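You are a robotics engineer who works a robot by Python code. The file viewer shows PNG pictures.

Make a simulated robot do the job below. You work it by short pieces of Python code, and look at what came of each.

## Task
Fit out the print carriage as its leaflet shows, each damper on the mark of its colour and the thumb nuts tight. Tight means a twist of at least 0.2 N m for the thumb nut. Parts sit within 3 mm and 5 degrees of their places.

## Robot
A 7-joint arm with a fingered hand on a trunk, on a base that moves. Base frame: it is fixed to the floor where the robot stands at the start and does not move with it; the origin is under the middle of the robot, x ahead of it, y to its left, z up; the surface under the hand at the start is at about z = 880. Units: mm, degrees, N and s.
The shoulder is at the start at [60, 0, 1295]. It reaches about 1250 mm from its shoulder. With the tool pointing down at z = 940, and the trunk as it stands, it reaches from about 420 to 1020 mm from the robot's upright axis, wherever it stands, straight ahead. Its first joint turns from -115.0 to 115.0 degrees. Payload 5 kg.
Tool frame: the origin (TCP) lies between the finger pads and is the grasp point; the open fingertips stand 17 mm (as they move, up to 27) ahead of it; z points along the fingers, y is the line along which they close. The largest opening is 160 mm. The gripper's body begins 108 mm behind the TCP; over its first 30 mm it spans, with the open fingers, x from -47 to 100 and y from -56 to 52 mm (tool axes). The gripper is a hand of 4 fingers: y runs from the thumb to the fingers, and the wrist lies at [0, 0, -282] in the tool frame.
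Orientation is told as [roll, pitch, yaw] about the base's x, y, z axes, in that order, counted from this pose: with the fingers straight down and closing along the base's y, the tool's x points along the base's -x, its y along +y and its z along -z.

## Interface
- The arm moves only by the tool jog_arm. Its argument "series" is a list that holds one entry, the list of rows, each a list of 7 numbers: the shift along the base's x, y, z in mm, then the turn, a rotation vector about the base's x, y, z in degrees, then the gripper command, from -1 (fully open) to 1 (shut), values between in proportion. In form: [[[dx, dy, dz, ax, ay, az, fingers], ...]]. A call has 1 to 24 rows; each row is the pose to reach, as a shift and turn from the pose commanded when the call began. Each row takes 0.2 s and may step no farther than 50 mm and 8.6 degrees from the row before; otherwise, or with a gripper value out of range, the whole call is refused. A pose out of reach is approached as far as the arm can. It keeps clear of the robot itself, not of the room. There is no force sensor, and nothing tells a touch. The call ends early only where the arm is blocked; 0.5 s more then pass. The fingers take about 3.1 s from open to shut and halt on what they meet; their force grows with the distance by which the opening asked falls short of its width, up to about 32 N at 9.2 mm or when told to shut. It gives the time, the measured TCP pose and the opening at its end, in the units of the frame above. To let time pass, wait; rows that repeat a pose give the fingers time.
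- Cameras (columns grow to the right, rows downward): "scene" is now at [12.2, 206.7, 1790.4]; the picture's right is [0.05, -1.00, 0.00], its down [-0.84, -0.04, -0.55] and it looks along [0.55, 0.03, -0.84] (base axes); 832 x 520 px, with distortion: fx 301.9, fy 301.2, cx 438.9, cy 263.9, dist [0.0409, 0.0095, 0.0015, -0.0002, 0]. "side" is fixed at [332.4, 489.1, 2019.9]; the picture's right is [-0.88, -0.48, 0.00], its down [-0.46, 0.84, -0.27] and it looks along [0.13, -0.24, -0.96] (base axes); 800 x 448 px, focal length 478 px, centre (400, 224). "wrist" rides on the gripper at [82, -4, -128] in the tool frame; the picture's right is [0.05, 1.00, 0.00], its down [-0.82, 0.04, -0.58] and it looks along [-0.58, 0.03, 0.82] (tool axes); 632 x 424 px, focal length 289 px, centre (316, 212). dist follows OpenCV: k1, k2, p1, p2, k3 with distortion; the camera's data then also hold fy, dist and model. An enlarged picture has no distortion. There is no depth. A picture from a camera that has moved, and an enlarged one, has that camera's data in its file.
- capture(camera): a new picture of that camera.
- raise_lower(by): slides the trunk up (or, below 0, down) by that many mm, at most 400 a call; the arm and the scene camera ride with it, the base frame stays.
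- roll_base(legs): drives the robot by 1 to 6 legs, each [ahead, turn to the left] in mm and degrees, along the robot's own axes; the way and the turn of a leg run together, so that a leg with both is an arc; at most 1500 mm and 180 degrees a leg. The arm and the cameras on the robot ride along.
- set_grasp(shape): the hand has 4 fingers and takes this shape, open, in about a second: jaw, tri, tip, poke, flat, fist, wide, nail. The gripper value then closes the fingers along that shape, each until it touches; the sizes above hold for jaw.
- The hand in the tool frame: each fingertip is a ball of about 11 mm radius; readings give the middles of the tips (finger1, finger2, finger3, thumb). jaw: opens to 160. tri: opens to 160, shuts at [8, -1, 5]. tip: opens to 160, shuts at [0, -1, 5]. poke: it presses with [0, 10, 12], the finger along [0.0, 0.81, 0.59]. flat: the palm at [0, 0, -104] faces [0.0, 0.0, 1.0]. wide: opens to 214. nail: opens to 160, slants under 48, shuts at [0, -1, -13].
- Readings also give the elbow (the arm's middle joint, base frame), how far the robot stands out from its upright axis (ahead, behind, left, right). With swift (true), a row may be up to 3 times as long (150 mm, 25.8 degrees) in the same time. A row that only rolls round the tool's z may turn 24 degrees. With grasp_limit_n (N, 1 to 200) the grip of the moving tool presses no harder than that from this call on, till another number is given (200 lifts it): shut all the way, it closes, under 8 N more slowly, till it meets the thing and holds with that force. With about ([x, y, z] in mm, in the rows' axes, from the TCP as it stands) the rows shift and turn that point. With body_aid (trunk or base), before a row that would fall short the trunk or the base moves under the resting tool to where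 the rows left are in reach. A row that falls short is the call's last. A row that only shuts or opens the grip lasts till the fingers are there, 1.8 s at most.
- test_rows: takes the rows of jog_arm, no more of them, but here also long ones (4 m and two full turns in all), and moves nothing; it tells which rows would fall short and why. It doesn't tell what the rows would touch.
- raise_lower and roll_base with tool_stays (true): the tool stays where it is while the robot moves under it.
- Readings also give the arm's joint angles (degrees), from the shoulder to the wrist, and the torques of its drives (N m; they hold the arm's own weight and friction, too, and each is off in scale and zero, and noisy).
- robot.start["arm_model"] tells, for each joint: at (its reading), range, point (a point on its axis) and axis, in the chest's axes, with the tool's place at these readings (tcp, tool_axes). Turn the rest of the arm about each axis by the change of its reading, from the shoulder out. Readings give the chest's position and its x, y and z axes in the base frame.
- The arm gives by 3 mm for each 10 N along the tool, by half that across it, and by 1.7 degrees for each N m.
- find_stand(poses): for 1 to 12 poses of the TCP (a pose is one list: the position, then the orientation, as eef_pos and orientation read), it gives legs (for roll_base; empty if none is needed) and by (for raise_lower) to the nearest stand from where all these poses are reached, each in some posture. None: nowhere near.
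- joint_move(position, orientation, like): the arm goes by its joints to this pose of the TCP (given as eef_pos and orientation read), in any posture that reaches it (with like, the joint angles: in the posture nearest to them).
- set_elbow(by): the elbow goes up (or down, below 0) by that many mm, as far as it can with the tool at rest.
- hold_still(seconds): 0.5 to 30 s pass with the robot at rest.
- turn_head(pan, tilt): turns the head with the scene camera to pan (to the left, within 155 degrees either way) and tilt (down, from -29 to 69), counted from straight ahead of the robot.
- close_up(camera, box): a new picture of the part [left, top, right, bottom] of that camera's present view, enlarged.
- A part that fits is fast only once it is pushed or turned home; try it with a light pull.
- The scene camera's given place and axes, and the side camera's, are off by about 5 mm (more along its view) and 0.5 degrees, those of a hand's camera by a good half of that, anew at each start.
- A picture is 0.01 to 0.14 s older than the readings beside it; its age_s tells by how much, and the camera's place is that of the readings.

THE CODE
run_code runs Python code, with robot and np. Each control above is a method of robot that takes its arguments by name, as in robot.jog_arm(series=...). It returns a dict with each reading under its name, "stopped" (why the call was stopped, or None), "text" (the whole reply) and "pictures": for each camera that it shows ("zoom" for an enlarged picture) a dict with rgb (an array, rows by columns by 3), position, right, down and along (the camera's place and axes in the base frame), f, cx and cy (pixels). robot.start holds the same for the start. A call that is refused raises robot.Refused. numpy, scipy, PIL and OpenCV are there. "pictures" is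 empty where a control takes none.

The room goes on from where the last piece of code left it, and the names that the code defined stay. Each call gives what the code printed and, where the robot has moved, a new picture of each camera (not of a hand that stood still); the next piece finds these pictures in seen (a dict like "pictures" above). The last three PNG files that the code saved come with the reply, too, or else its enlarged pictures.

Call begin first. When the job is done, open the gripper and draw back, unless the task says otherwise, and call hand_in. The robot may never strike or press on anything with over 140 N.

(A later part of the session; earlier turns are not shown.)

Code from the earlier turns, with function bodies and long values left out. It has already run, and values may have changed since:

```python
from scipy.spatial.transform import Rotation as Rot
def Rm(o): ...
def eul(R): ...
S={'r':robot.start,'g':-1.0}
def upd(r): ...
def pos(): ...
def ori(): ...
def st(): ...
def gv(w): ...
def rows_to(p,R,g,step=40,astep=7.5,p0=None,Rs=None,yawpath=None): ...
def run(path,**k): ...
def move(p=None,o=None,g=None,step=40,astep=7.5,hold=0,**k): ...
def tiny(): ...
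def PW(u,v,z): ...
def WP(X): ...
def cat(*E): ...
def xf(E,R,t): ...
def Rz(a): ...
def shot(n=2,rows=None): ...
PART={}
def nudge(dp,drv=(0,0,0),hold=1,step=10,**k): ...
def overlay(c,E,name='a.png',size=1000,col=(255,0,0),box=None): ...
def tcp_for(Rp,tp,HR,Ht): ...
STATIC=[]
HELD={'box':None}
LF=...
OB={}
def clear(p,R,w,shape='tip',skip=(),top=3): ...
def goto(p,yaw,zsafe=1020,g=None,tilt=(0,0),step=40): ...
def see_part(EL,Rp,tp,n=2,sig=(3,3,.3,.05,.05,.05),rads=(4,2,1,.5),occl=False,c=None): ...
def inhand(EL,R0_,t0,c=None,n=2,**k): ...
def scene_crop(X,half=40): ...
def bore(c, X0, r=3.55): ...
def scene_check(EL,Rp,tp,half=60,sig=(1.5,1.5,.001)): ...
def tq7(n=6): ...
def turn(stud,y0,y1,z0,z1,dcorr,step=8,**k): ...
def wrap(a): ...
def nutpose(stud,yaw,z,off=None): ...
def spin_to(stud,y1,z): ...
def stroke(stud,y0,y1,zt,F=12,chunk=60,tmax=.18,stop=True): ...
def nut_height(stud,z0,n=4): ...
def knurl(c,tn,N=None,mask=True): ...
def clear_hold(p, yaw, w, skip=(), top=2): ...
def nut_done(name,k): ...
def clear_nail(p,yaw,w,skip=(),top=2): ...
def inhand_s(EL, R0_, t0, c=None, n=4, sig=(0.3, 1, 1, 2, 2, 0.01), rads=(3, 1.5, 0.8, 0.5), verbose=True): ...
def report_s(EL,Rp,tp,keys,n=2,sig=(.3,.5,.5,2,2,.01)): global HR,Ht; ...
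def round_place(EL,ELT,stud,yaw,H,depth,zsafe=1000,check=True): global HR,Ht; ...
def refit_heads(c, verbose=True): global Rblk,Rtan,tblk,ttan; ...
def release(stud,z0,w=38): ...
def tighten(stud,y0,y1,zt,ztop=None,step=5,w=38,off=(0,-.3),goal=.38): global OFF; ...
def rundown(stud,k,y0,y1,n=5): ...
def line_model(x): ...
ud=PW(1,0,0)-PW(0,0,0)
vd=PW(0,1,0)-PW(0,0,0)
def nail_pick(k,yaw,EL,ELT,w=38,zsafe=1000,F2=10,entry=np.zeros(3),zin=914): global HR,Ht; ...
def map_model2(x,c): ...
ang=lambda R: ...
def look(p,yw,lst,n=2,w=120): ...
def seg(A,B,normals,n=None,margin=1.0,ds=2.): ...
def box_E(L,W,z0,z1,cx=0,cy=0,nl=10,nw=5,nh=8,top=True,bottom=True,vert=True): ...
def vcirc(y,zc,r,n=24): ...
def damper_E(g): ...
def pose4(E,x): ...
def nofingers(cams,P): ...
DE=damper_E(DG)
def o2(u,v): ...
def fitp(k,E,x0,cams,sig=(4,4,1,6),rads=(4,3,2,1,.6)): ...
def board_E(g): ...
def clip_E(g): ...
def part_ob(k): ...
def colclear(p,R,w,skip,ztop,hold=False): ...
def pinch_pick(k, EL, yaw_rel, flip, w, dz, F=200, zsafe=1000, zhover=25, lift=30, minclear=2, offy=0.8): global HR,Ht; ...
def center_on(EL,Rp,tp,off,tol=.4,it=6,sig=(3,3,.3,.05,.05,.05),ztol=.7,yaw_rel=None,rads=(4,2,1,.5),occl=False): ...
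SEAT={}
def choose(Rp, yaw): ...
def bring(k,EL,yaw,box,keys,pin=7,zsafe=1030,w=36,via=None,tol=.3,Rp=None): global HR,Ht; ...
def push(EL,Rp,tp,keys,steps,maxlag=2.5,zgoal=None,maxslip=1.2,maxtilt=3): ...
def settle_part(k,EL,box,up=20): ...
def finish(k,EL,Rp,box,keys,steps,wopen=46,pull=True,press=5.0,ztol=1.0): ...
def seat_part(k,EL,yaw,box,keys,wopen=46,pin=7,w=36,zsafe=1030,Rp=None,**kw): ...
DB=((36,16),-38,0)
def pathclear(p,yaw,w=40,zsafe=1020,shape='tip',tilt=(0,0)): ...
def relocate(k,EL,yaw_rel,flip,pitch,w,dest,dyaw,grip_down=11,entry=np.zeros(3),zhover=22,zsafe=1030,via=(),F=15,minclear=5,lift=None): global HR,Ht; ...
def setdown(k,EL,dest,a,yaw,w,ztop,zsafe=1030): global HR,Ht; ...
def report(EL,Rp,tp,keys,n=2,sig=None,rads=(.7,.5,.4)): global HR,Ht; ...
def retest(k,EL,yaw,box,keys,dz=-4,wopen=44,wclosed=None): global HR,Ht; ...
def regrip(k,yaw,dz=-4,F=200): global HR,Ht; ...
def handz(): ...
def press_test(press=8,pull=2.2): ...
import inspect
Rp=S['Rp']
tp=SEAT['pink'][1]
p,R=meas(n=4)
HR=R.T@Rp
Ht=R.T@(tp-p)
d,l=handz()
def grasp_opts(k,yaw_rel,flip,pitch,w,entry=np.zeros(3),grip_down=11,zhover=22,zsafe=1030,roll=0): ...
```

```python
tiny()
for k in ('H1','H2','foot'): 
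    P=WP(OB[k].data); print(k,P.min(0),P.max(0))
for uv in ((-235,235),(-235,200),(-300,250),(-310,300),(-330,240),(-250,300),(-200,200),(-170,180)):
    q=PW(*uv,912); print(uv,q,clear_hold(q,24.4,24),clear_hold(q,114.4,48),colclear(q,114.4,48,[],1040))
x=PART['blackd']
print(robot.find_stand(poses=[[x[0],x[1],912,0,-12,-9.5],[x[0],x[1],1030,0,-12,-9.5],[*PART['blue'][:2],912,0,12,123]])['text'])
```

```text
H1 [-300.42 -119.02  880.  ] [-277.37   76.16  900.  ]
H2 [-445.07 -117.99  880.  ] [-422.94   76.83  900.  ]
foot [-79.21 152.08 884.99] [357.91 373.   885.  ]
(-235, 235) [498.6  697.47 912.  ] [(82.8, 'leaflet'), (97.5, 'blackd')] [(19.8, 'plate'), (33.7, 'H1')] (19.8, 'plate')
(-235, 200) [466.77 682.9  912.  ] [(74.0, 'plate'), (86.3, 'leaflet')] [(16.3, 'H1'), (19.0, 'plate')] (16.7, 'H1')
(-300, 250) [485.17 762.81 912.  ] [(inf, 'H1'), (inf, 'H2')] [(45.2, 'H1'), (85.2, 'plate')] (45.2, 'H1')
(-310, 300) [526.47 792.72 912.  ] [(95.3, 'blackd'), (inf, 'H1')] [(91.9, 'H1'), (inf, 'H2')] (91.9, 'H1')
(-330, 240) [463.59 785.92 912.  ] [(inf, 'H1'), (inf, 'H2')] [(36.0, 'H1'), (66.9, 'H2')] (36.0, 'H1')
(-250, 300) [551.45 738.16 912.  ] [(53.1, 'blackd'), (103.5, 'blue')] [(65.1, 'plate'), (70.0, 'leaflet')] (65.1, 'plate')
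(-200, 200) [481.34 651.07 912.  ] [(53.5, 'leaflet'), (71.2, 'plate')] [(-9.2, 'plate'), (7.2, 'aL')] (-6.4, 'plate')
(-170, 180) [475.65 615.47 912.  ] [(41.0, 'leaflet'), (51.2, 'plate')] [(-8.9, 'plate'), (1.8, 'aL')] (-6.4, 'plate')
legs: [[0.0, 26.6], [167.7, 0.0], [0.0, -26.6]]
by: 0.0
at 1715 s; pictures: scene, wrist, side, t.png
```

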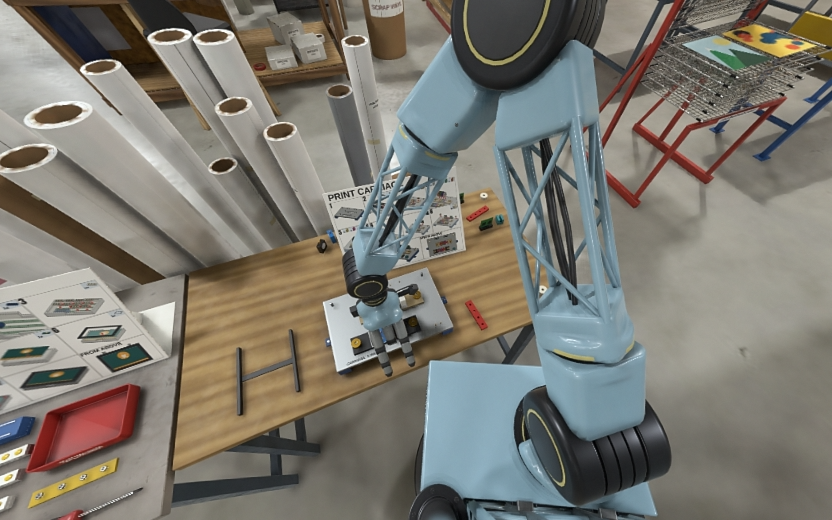

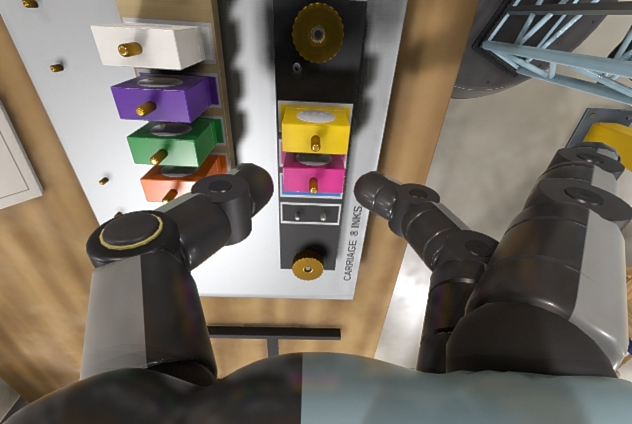

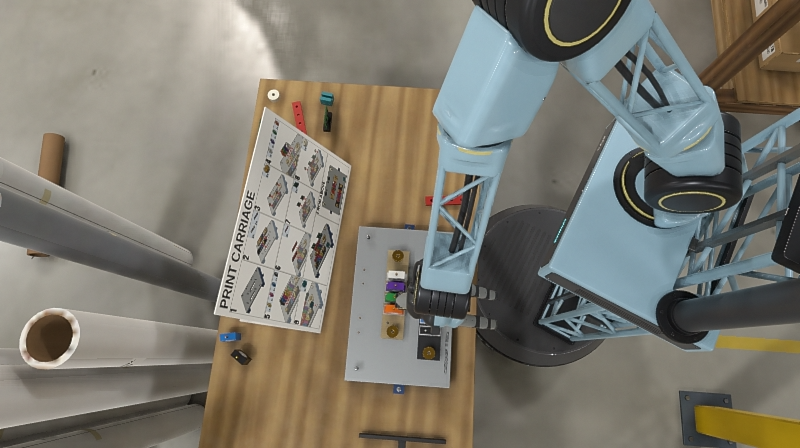

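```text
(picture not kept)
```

```python
tiny()
xb=PART['blue']
for pose in ([x[0],x[1],905,0,-12,-9.5],[x[0],x[1],1030,0,-12,-9.5],[*xb[:2],905,0,12,123],[*xb[:2],940,0,12,123],[*xb[:2],905,0,0,123],[*xb[:2],905,0,20,123]):
    print(np.round(pose), robot.find_stand(poses=[[float(a) for a in pose]])['text'].replace('\n',' '), Rm(pose[3:])[:,2])
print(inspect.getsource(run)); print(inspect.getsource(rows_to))
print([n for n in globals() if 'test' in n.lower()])
```

```text
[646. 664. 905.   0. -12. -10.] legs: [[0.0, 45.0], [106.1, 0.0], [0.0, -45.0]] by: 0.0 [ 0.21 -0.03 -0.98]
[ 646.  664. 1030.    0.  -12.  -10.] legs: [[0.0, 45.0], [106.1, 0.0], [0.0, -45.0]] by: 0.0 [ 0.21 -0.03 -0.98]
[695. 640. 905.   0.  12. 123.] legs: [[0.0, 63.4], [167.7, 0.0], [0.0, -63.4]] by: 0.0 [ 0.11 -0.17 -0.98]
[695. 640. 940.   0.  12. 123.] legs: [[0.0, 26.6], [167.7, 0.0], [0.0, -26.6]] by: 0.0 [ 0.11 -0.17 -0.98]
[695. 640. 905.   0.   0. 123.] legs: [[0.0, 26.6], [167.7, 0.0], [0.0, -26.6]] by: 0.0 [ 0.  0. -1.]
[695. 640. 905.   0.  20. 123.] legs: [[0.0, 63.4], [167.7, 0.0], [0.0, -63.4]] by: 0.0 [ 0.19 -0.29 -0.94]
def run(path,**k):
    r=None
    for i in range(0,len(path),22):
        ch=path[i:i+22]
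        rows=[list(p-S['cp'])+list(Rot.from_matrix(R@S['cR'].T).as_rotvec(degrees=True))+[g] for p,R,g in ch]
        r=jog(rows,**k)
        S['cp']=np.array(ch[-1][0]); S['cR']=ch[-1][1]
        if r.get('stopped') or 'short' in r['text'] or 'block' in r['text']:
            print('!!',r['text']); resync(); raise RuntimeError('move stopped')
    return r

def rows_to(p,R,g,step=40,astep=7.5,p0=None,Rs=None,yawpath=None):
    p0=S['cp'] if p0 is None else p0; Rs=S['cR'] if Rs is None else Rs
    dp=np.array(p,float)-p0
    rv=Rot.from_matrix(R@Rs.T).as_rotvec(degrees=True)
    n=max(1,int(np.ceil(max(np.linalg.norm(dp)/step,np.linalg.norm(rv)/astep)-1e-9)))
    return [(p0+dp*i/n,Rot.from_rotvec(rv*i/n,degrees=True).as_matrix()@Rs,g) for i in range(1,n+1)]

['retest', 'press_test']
at 1715 s; pictures: scene, wrist, side, t.png
```

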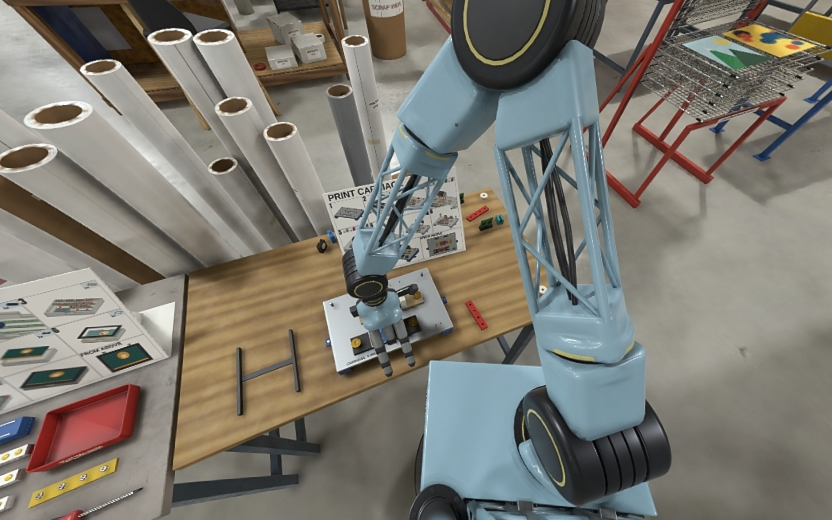

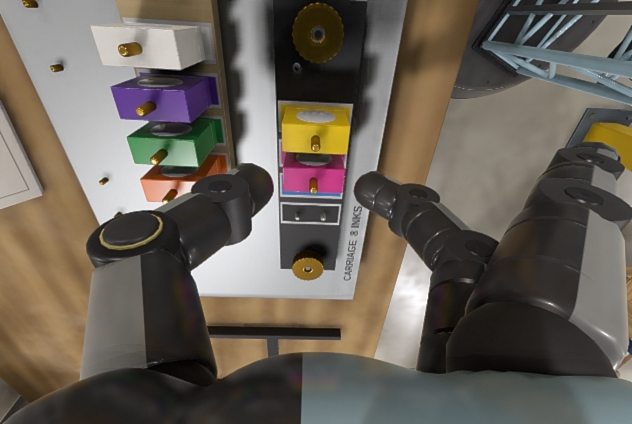

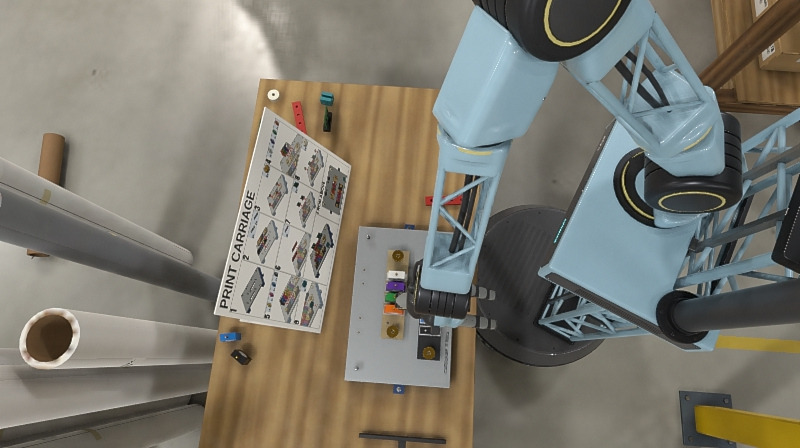

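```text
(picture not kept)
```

```python
tiny()
def test_path(poses):
    # poses: list of (p,[r,p,y]); yaw continuous
    rows=[]; 
    for p,o in poses:
        rows.append([float(a) for a in list(np.array(p)-S['cp'])+list(Rot.from_matrix(Rm(o)@S['cR'].T).as_rotvec(degrees=True))+[S['g']]])
    return robot.test_rows(series=[rows])['text']
c=S['cp']
print(test_path([([c[0],c[1],1040],[0,0,114]),(PW(-200,150,1040),[0,-6,50]),([x[0],x[1],1030],[0,-12,-9.5]),([x[0],x[1],908],[0,-12,-9.5])]))
print(test_path([([c[0],c[1],1040],[0,0,114]),(PW(-200,150,1040),[0,6,120]),(PW(-200,389,1030),[0,12,123]),(PW(-200,389,935),[0,12,123]),([*xb[:2],935],[0,12,123]),([*xb[:2],908],[0,12,123])]))
```

```text
every row is in reach
fingertips at the last pose, as now bent (base frame): [[634.0, 790.0, 915.0], [652.0, 696.0, 902.0], [692.0, 782.0, 929.0], [640.0, 629.0, 904.0]]
every row is in reach
fingertips at the last pose, as now bent (base frame): [[605.0, 550.0, 927.0], [667.0, 621.0, 902.0], [571.0, 599.0, 917.0], [724.0, 658.0, 904.0]]
at 1715 s; pictures: scene, wrist, side, t.png
```

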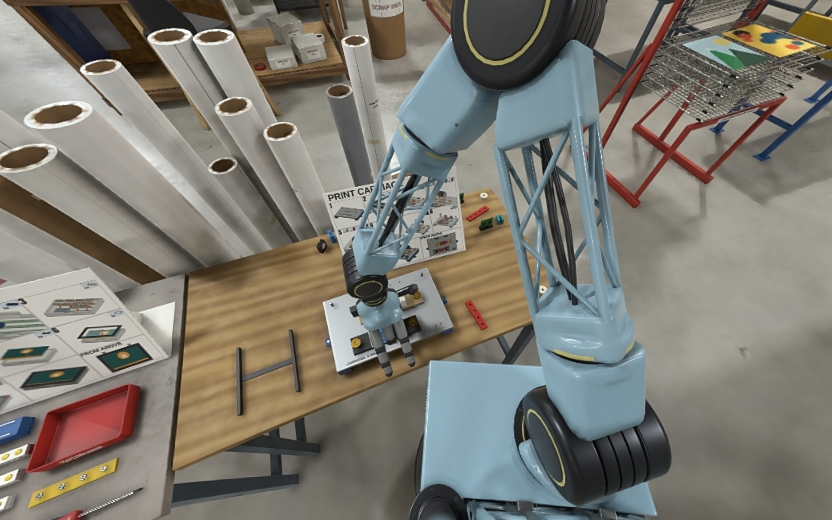

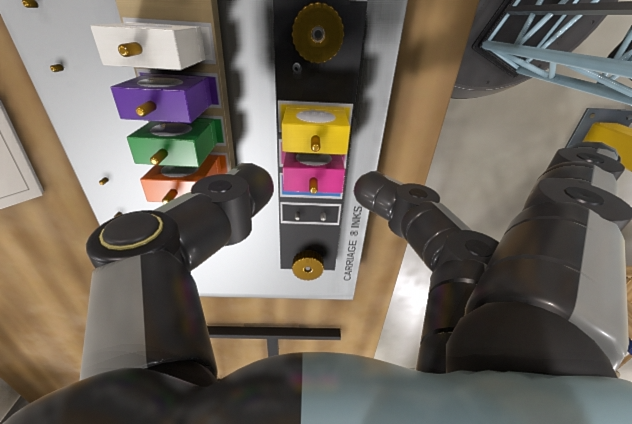

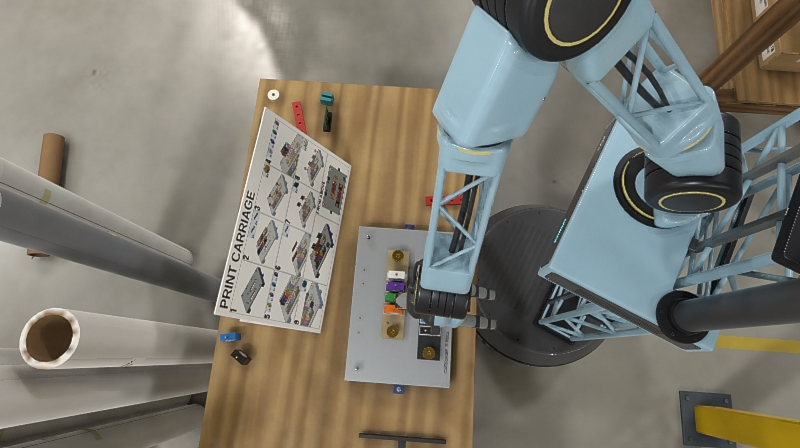

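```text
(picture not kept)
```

```python
tiny()
print(WP(LF))
q=PW(-210,300,1030); print(pathclear(q,-9.5,30,1040,tilt=(0,-12)))
goto(q,-9.5,zsafe=1040,g=gv(30),tilt=(0,-12)); st(); print(S['r'].get('elbow'))
```

```text
[[ -66.97  337.2  1146.96]
 [ 354.91  306.46 1142.36]
 [ 340.05  152.08  888.34]
 [ -79.21  185.69  883.99]]
(40.0, 'orange')
t 1720.4 pos [567.5, 701.8, 1032.2] ori [-0.1, -12.1, -9.5] w 30.5 q [-50.8, 56.9, 12.8, 68.6, -27.5, 53.5, -6.8] tq [-2.2, -45.18, 4.72, -15.5, -0.03, -0.44, -0.4]
[330.2, 346.2, 1529.5]
at 1720 s; pictures: scene, wrist, side, t.png
```

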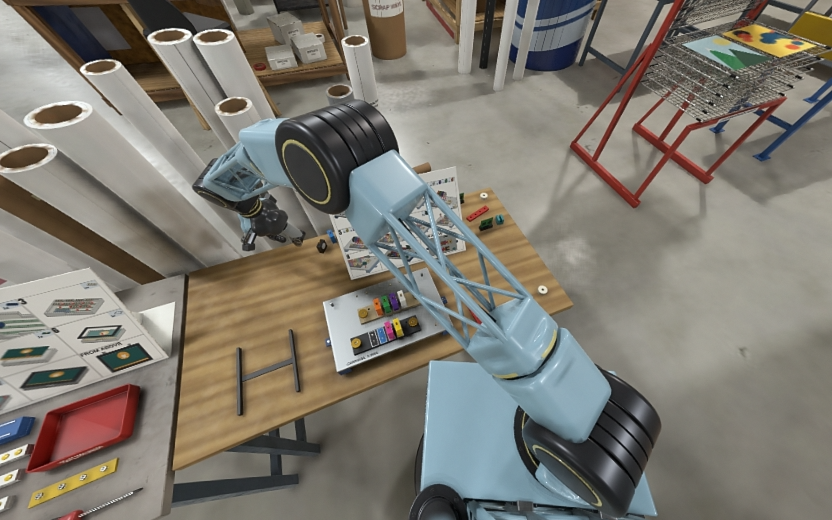

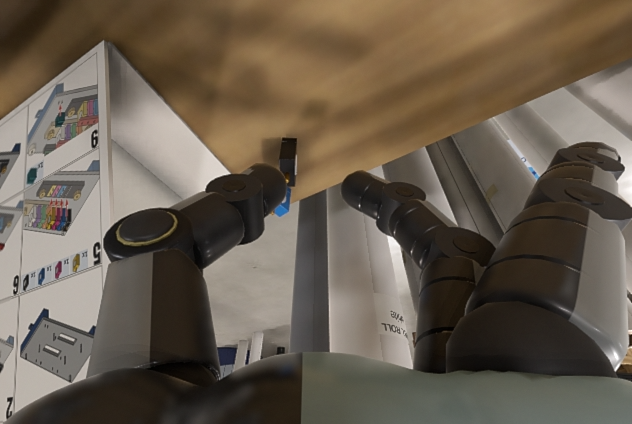

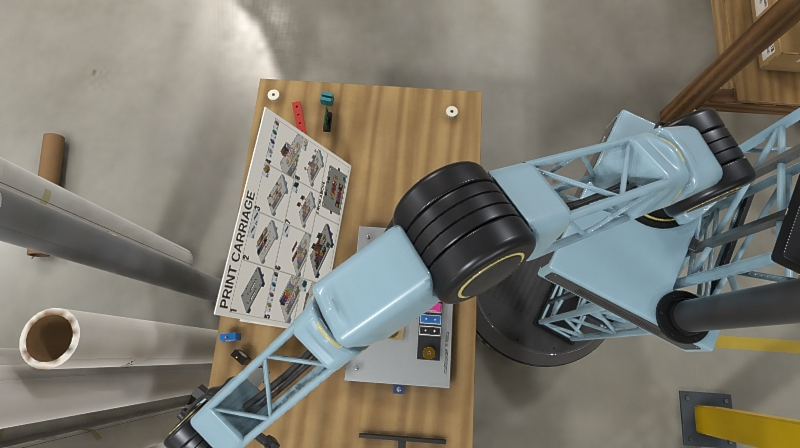

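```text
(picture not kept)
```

```python
tiny()
relocate('blackd',DE,180,-360,-12,30,None,0)
im=overlay(S['tcam'],S['hE'],box=(.3,.2,.7,.65),size=800)
```

```text
yaw -9.465020111737203 clear (14.3, 'leaflet') (15.1, 'leaflet') (18.3, 'leaflet')
centred 1 [ 0.49 -0.73 -0.25] dyaw 0.0 part [645.57 663.58 917.02] inl 0.90
centred 2 [ 0.56 -0.17 -0.22] dyaw 0.0 part [646.13 663.37 917.33] inl 0.86
in hand t [-2.61  1.18 -5.9 ] tilt [ 17.65  -3.41 178.5 ] n 66 inl 0.89
w 13.2
at 1732 s; pictures: scene, wrist, side, t.png, a.png
```

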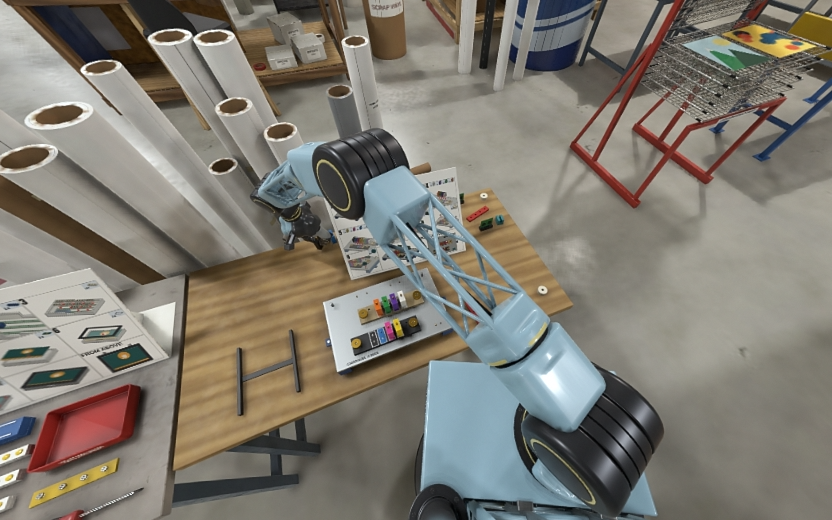

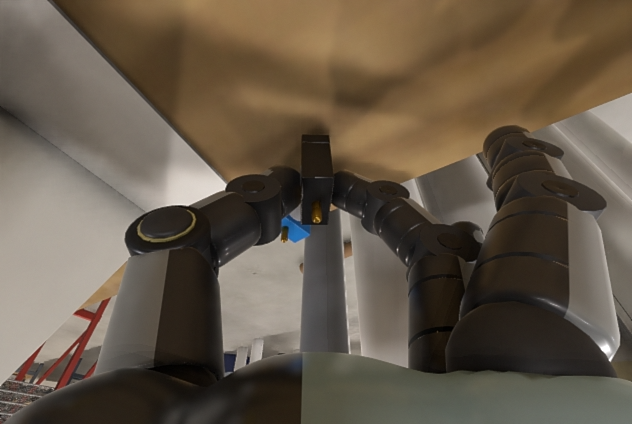

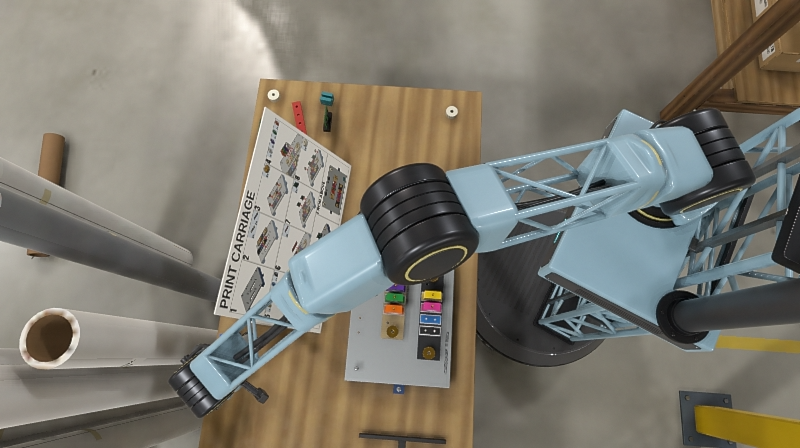

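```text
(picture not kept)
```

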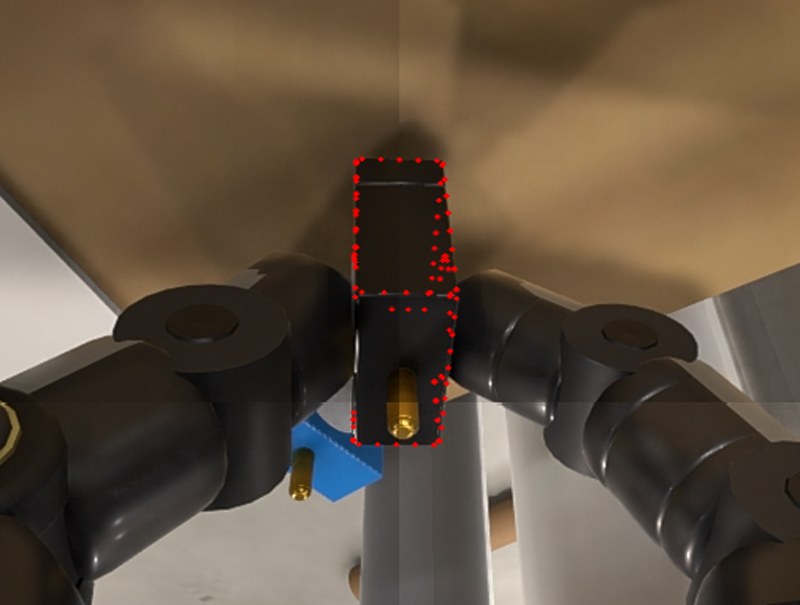

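```python
tiny()
nudge(np.r_[-np.array(ud)[:2]*60-np.array(vd)[:2]*30,20],step=12)
HR,Ht=inhand(DE,HR,Ht,sig=(2,2,1,4,4,4),n=4)
dest=PW(-310,262,0)[:2]
pt,Rt=tcp_for(Rz(204.4),np.r_[dest,917.4],HR,Ht); print(pt,eul(Rt)); ft=np.array(S['r']['fingertips']); print(ft)
ftl=(ft-pos())@Rm(ori()) if np.abs(ft).max()>300 else ft
print(pt+ftl@Rt.T)
```

```text
in hand t [-2.39  1.11 -6.45] tilt [ 18.04  -3.67 178.58] n 69 inl 0.91
[491.3  775.71 910.57] [  2.43 -11.52  23.68]
[[ 30.2  95.6   3.6]
 [ -0.3  16.7   6.4]
 [-30.5  95.4   5.1]
 [  0.1 -16.5   3.3]]
[[425.7  851.41 904.97]
 [485.8  791.82 905.05]
 [480.5  875.29 915.62]
 [498.51 761.03 906.63]]
at 1734 s; pictures: scene, wrist, side, t.png
```

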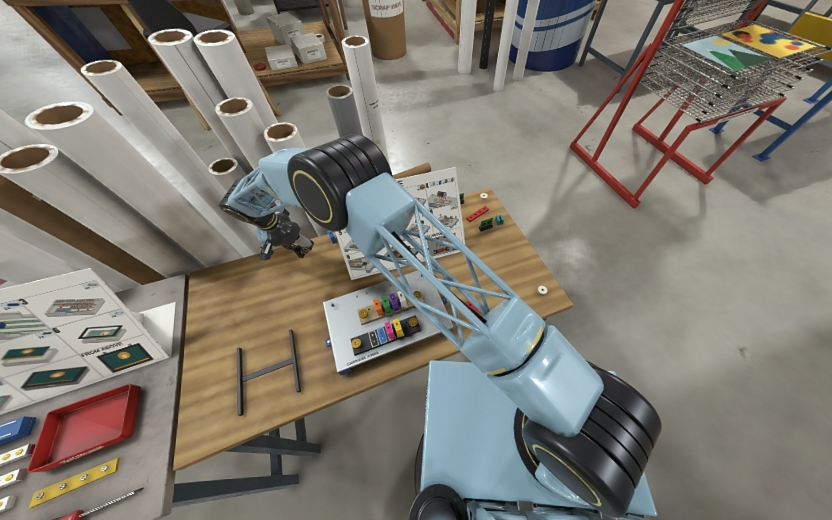

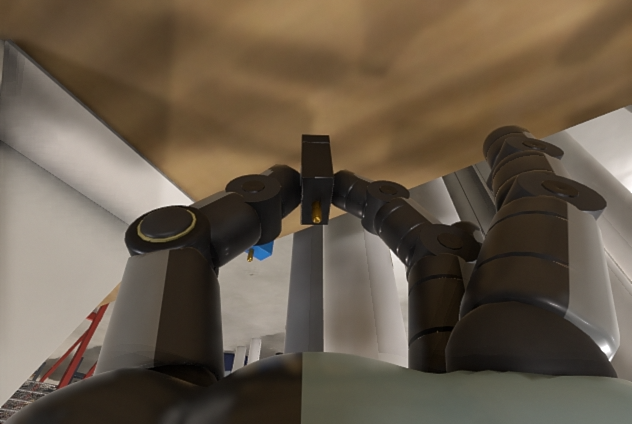

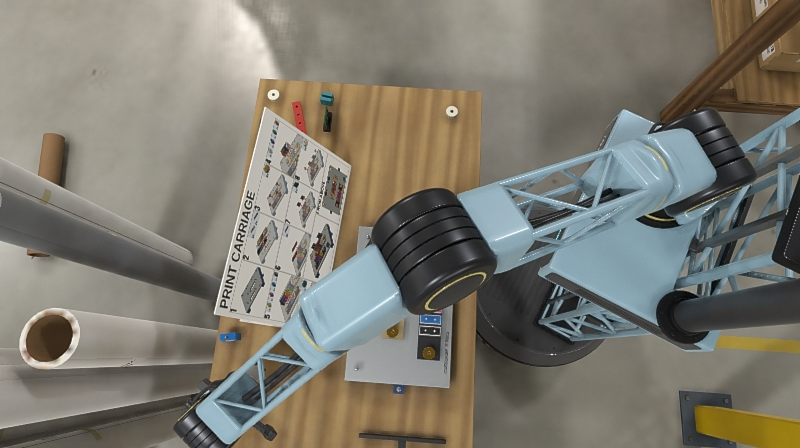

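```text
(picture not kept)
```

```python
tiny()
setdown('blackd',DE,dest,204.4,24.4,30,917.4,zsafe=975)
for pitch in (0,6,12,18,25):
    for ent in (np.r_[-np.array(ud)[:2]*90,0],np.r_[-np.array(ud)[:2]*90-np.array(vd)[:2]*20,0]):
        print('blue',pitch,grasp_opts('blue',90,0,pitch,48,entry=ent,zhover=22), grasp_opts('blue',0,0,pitch,30,entry=ent,zhover=22))
```

```text
dest (65.2, 'tubes') [(inf, 'H1'), (inf, 'H2')]
in hand t [-2.99  1.13 -6.12] tilt [ 19.74  -3.79 178.47] n 70 inl 0.84
blackd [ 490.93  777.94  917.4  -155.36] inl 0.8415841584158416
blue 0 (np.float64(123.3), (7.5, 'blue'), (11.0, 'foot')) (np.float64(33.3), (-10.9, 'blue'), (-6.7, 'leaflet'))
blue 0 (np.float64(123.3), (8.2, 'blue'), (11.0, 'foot')) (np.float64(33.3), (-11.9, 'blue'), (-6.7, 'leaflet'))
blue 6 (np.float64(123.3), (7.5, 'blue'), (14.1, 'foot')) (np.float64(33.3), (-10.9, 'blue'), (1.1, 'leaflet'))
blue 6 (np.float64(123.3), (8.2, 'blue'), (14.1, 'foot')) (np.float64(33.3), (-11.9, 'blue'), (1.1, 'leaflet'))
blue 12 (np.float64(123.3), (7.4, 'blue'), (17.2, 'foot')) (np.float64(33.3), (-10.9, 'blue'), (-6.7, 'tubes'))
blue 12 (np.float64(123.3), (8.2, 'blue'), (17.2, 'foot')) (np.float64(33.3), (-11.9, 'blue'), (-6.7, 'tubes'))
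blue 18 (np.float64(123.3), (7.4, 'blue'), (20.2, 'foot')) (np.float64(33.3), (-38.0, 'tubes'), (-38.0, 'tubes'))
blue 18 (np.float64(123.3), (8.2, 'blue'), (20.2, 'foot')) (np.float64(33.3), (-38.0, 'tubes'), (-38.0, 'tubes'))
blue 25 (np.float64(123.3), (7.4, 'blue'), (21.8, 'leaflet')) (np.float64(33.3), (-41.1, 'tubes'), (-41.1, 'tubes'))
blue 25 (np.float64(123.3), (8.2, 'blue'), (21.6, 'leaflet')) (np.float64(33.3), (-45.3, 'tubes'), (-45.3, 'tubes'))
at 1744 s; pictures: scene, wrist, side, t.png
```

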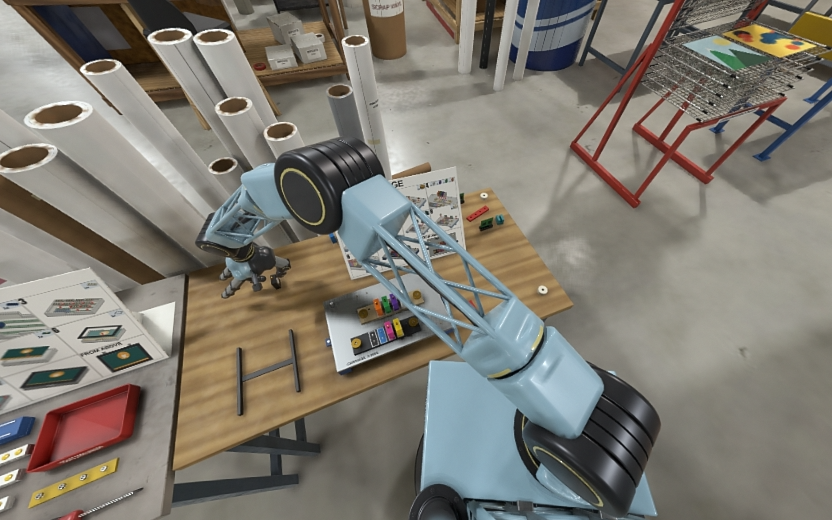

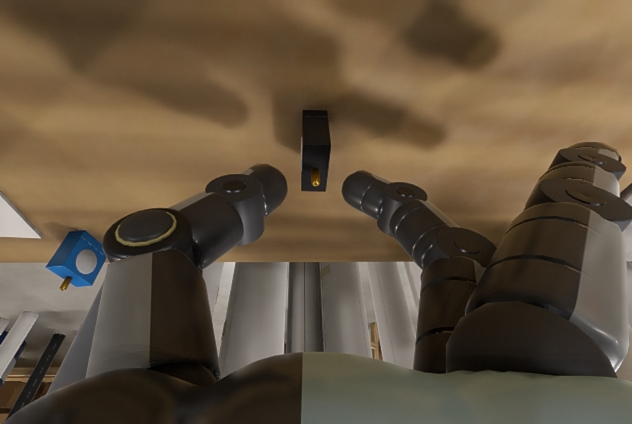

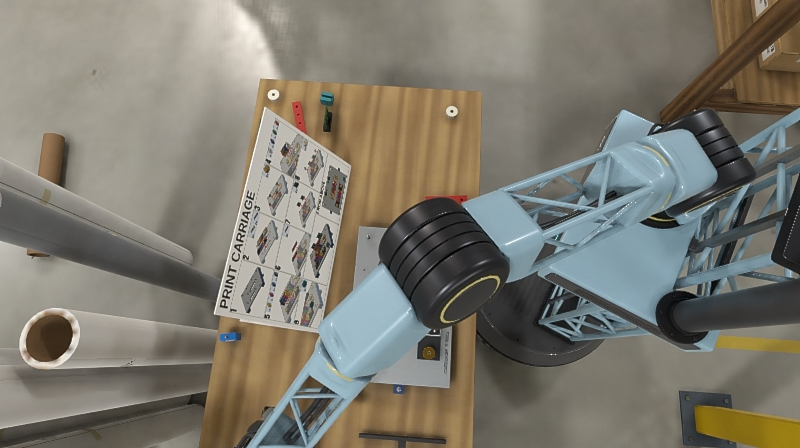

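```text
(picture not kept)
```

```python
tiny()
ent=np.r_[-np.array(ud)[:2]*90-np.array(vd)[:2]*12,0]
x=PART['blue']; yaw=x[3]+90; R=Rm([0,13,yaw]); off=np.array([0,0,-10])-R@[0,-.8,5.5]; pt=np.array(x[:3])+off; E0=pt+[0,0,22]+ent
print(pathclear(E0,yaw,48,1010,tilt=(0,13)), clear(pt,R,48,skip=['blue']), clear(pt+[0,0,22],R,48,skip=['blue']), clear(E0,R,48))
goto(E0,yaw,zsafe=1010,g=gv(48),tilt=(0,13)); st(); print(S['r']['elbow'])
c=shot(2); 
E=cat(xf(DE,Rz(x[3]),x[:3]))
im=overlay(c,np.vstack([E[0],OB['leaflet'].data[::7],OB['foot'].data[::9]]),size=1200)
```

```text
(36.4, 'tubes') [(23.3, 'tubes'), (25.4, 'foot'), (38.8, 'leaflet')] [(23.5, 'tubes'), (27.8, 'leaflet'), (41.3, 'foot')] [(35.5, 'tubes'), (66.0, 'leaflet'), (73.0, 'blue')]
t 1749.6 pos [644.5, 717.1, 935.1] ori [0.1, 13.0, 123.0] w 49.0 q [-46.4, 83.3, 34.1, 29.7, -47.1, 79.1, -146.9] tq [-2.64, -50.53, 6.74, -14.14, -0.09, 0.33, -0.27]
[387.7, 378.5, 1316.9]
at 1750 s; pictures: scene, wrist, side, t.png, a.png
```

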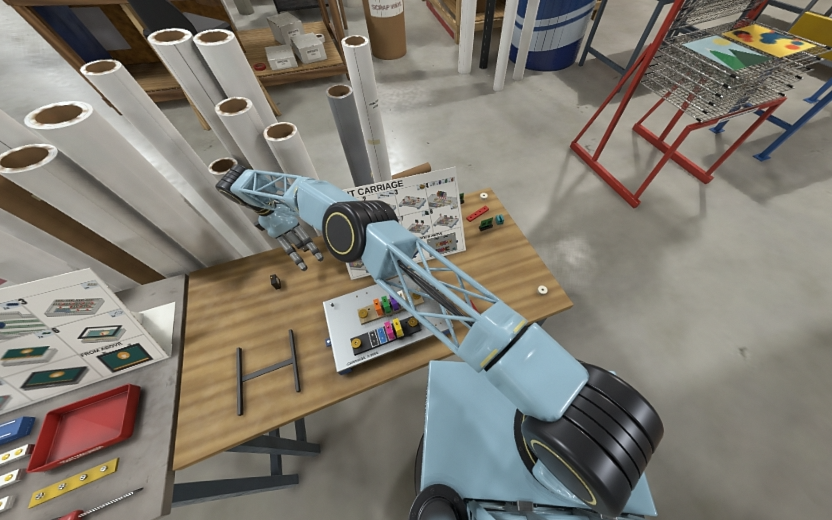

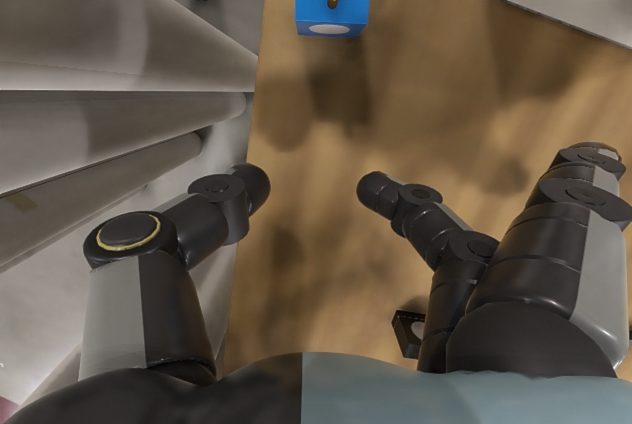

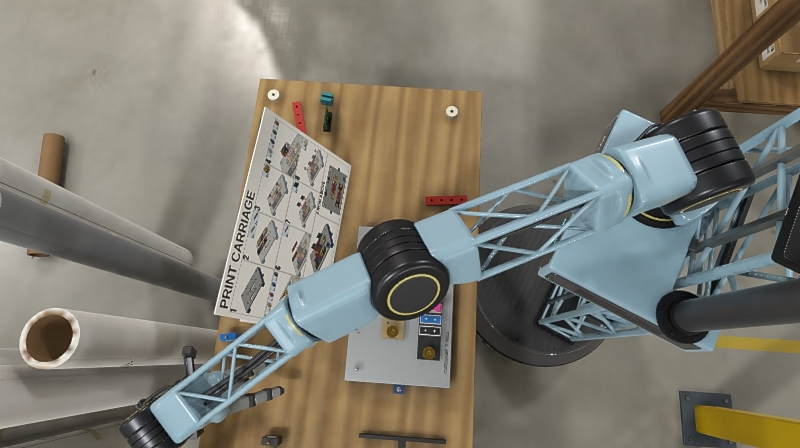

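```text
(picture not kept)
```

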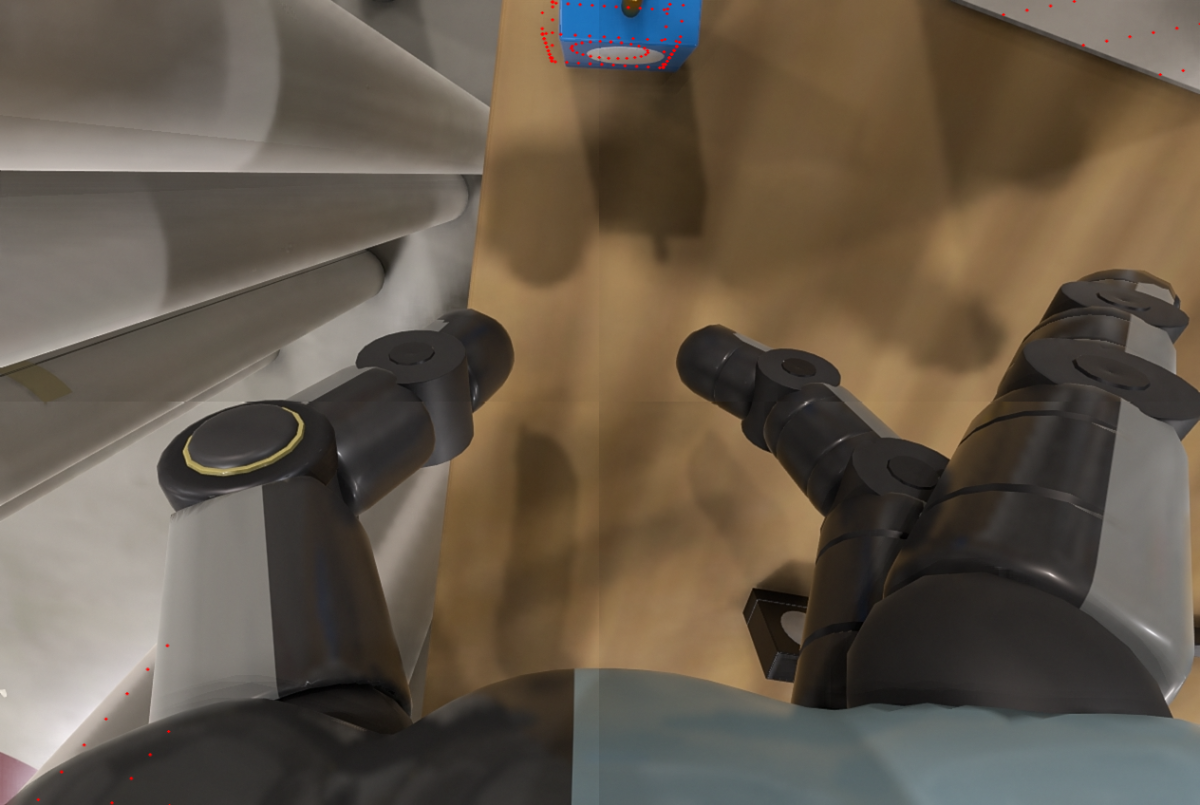

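```python
tiny()
nudge(-ent*.5,step=12)
p,R,Rp,tp=see_part(DE,Rz(x[3]),np.array(x[:3]),sig=(5,5,.3,.05,.05,5),rads=(7,5,3,2,1,.5),occl=True,n=4)
print(tp,ang(Rp),S['pinf']['inl'],S['r']['elbow'])
im=overlay(S['cam'],S['pE'],box=(.3,0,.7,.5),size=800)
```

```text
[691.14 638.79 917.64] 34.11407527502312 0.9333333333333333 [420.4, 344.9, 1344.3]
at 1751 s; pictures: scene, wrist, side, t.png, a.png
```

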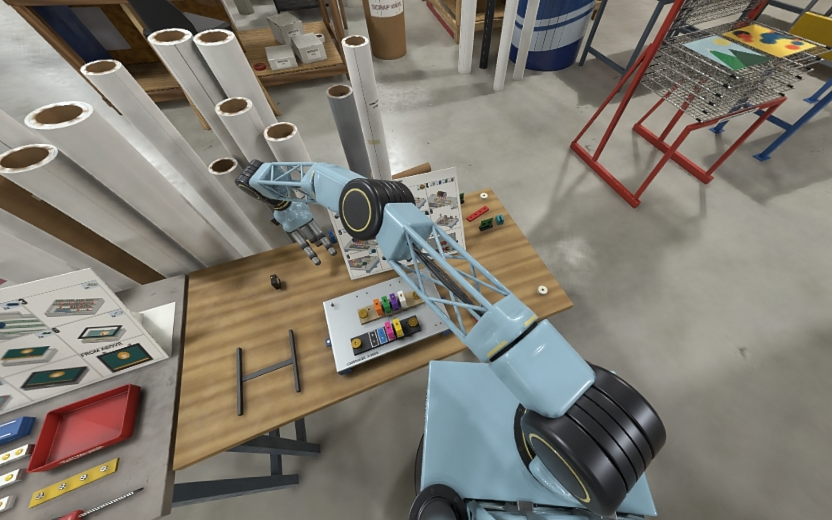

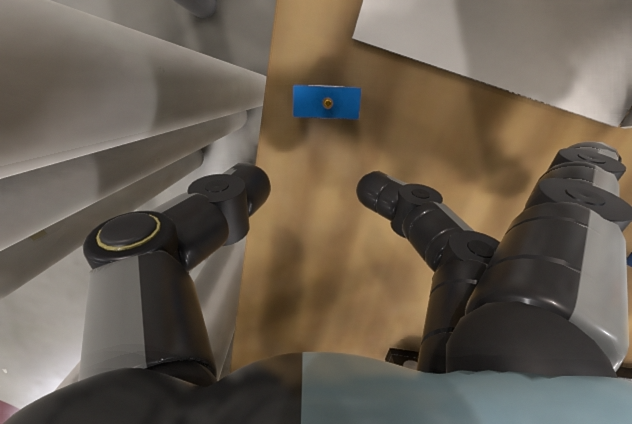

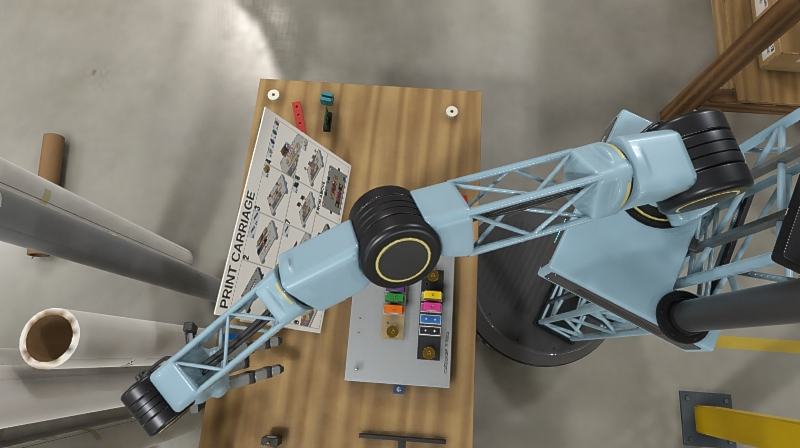

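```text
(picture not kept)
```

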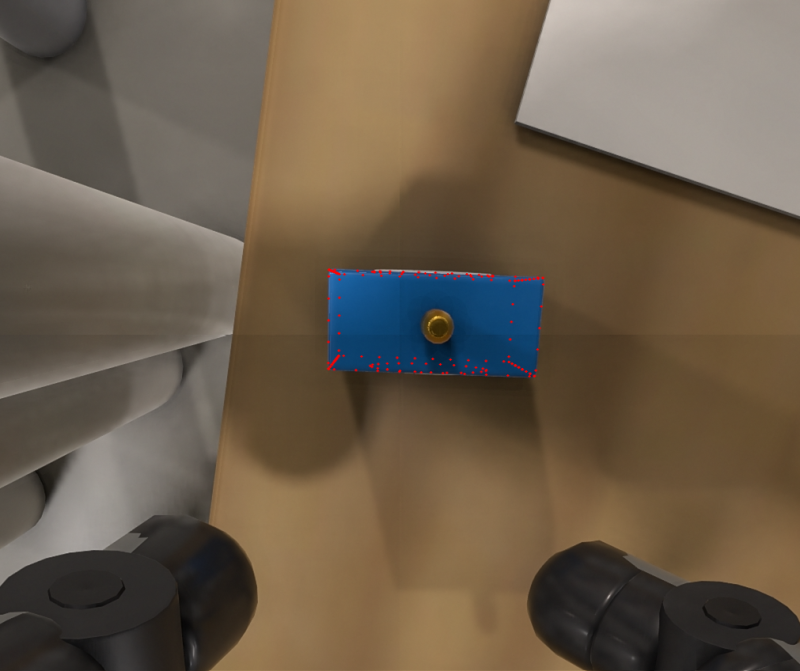

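```python
tiny()
PART['blue']=np.r_[tp[:2],917.4,ang(Rp)]; part_ob('blue'); x=PART['blue']
yaw=x[3]+90; R=Rm([0,13,yaw]); off=np.array([0,0,-10])-R@[0,-.8,5.5]; pt=np.array(x[:3])+off; sg=(3,3,.3,.05,.05,4)
move(pt+[0,0,22],[0,13,yaw],step=10,hold=1)
p,R,Rp,tp=center_on(DE,Rz(x[3]),np.array(x[:3]),off+[0,0,22],sig=sg,tol=1,it=2,ztol=2,rads=(5,3,2,1,.5),occl=True); print(S['r']['elbow'])
nudge([0,0,-22],step=7); tp[2]=x[2]
p,R,Rp,tp=center_on(DE,Rp,tp,off,sig=sg,tol=.6,it=4,ztol=1,occl=True); HR=R.T@Rp; Ht=R.T@(tp-p); print(S['r']['elbow'],p-S['cp'])
move(g=1,hold=8,grasp_limit_n=6); move(g=1,hold=4,grasp_limit_n=15); upd(robot.hold_still(seconds=1))
nudge([0,0,20],step=8); nudge(ent,step=12)
HR,Ht=inhand(DE,HR,Ht,sig=(2,2,1,4,4,4)); print('w',S['r']['gripper_width']); del OB['blue']
```

```text
centred 0 [ 0.26 -0.52 -0.11] dyaw 0.0 part [690.75 638.61 917.27] inl 0.91
[441.4, 315.0, 1377.8]
centred 0 [-0.55 -0.12  0.72] dyaw 0.0 part [691.2  638.34 917.21] inl 0.84
[440.9, 316.1, 1358.9] [ 0.61 -0.34 -0.91]
in hand t [ 1.84 -0.18 -4.5 ] tilt [ -9.34 -10.56  89.66] n 68 inl 0.96
w 32.3
at 1762 s; pictures: scene, wrist, side, t.png
```

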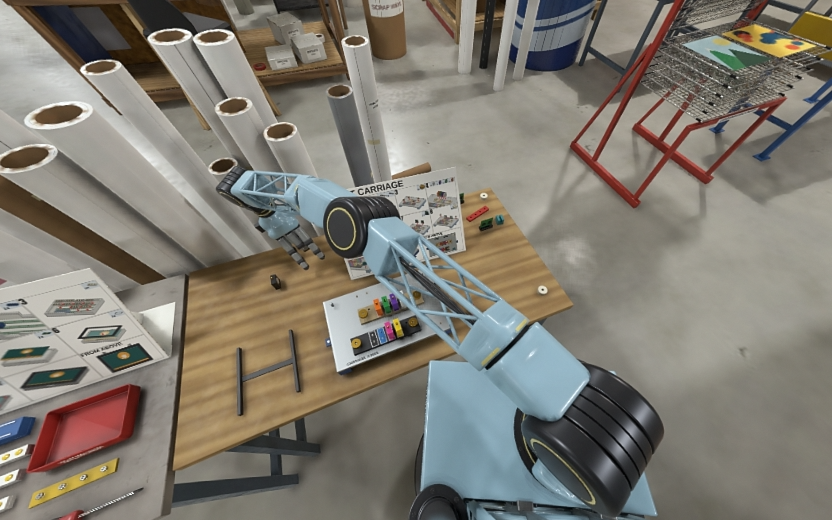

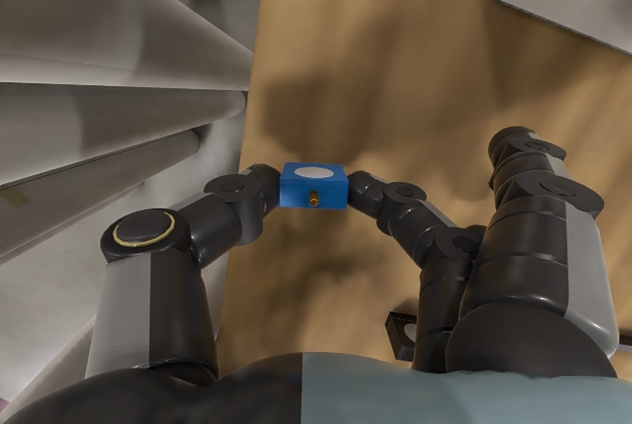

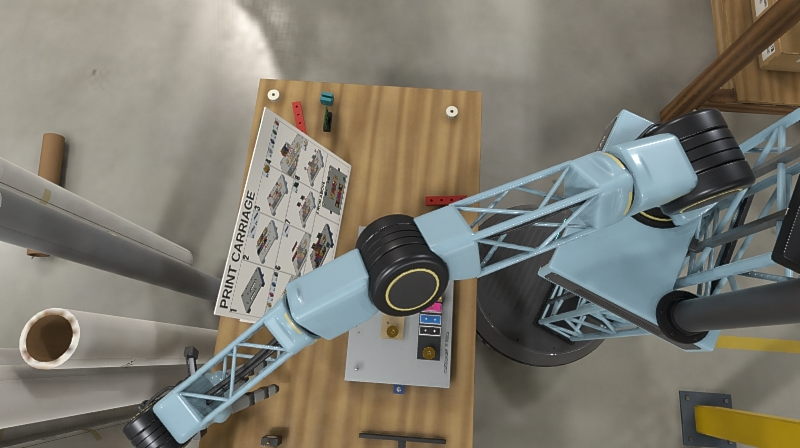

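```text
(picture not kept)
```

```python
tiny()
setdown('blue',DE,PW(-225,262,0)[:2],24.4,114.4,48,917.4,zsafe=965)
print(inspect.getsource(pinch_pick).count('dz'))
# straighten the hand above the part, then pinch upright
move(S['cp']+[0,0,10],[0,0,114.4],hold=1)
pinch_pick('blue',DE,90,0,48,-4,zsafe=950)
```

```text
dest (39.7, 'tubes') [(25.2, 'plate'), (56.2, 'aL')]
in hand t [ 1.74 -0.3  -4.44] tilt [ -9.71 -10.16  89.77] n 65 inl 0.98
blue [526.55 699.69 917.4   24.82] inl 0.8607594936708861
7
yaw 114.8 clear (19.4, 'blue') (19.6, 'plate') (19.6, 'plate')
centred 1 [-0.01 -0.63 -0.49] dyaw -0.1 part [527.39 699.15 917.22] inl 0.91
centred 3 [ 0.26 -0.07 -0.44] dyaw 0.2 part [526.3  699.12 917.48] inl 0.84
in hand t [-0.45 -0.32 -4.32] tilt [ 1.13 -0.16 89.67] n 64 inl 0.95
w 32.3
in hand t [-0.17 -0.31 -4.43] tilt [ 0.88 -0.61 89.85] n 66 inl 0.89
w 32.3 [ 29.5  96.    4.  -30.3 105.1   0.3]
at 1783 s; pictures: scene, wrist, side, t.png
```

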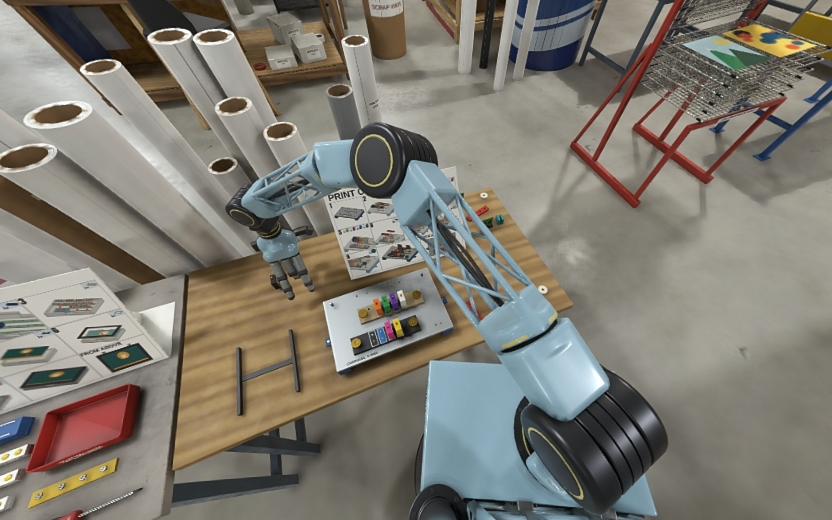

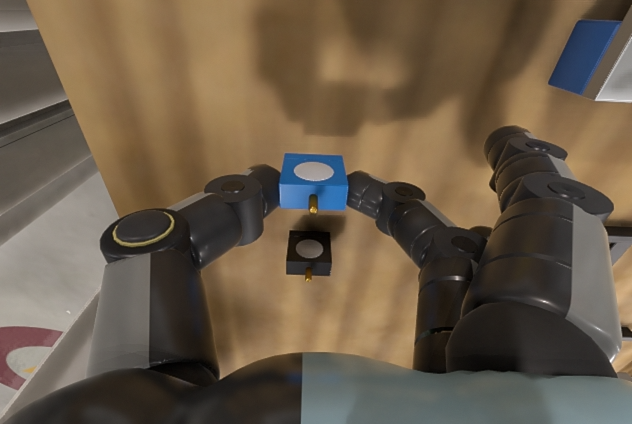

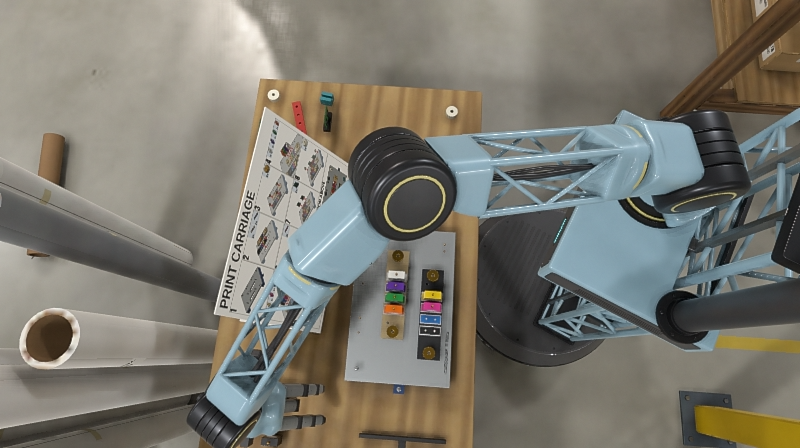

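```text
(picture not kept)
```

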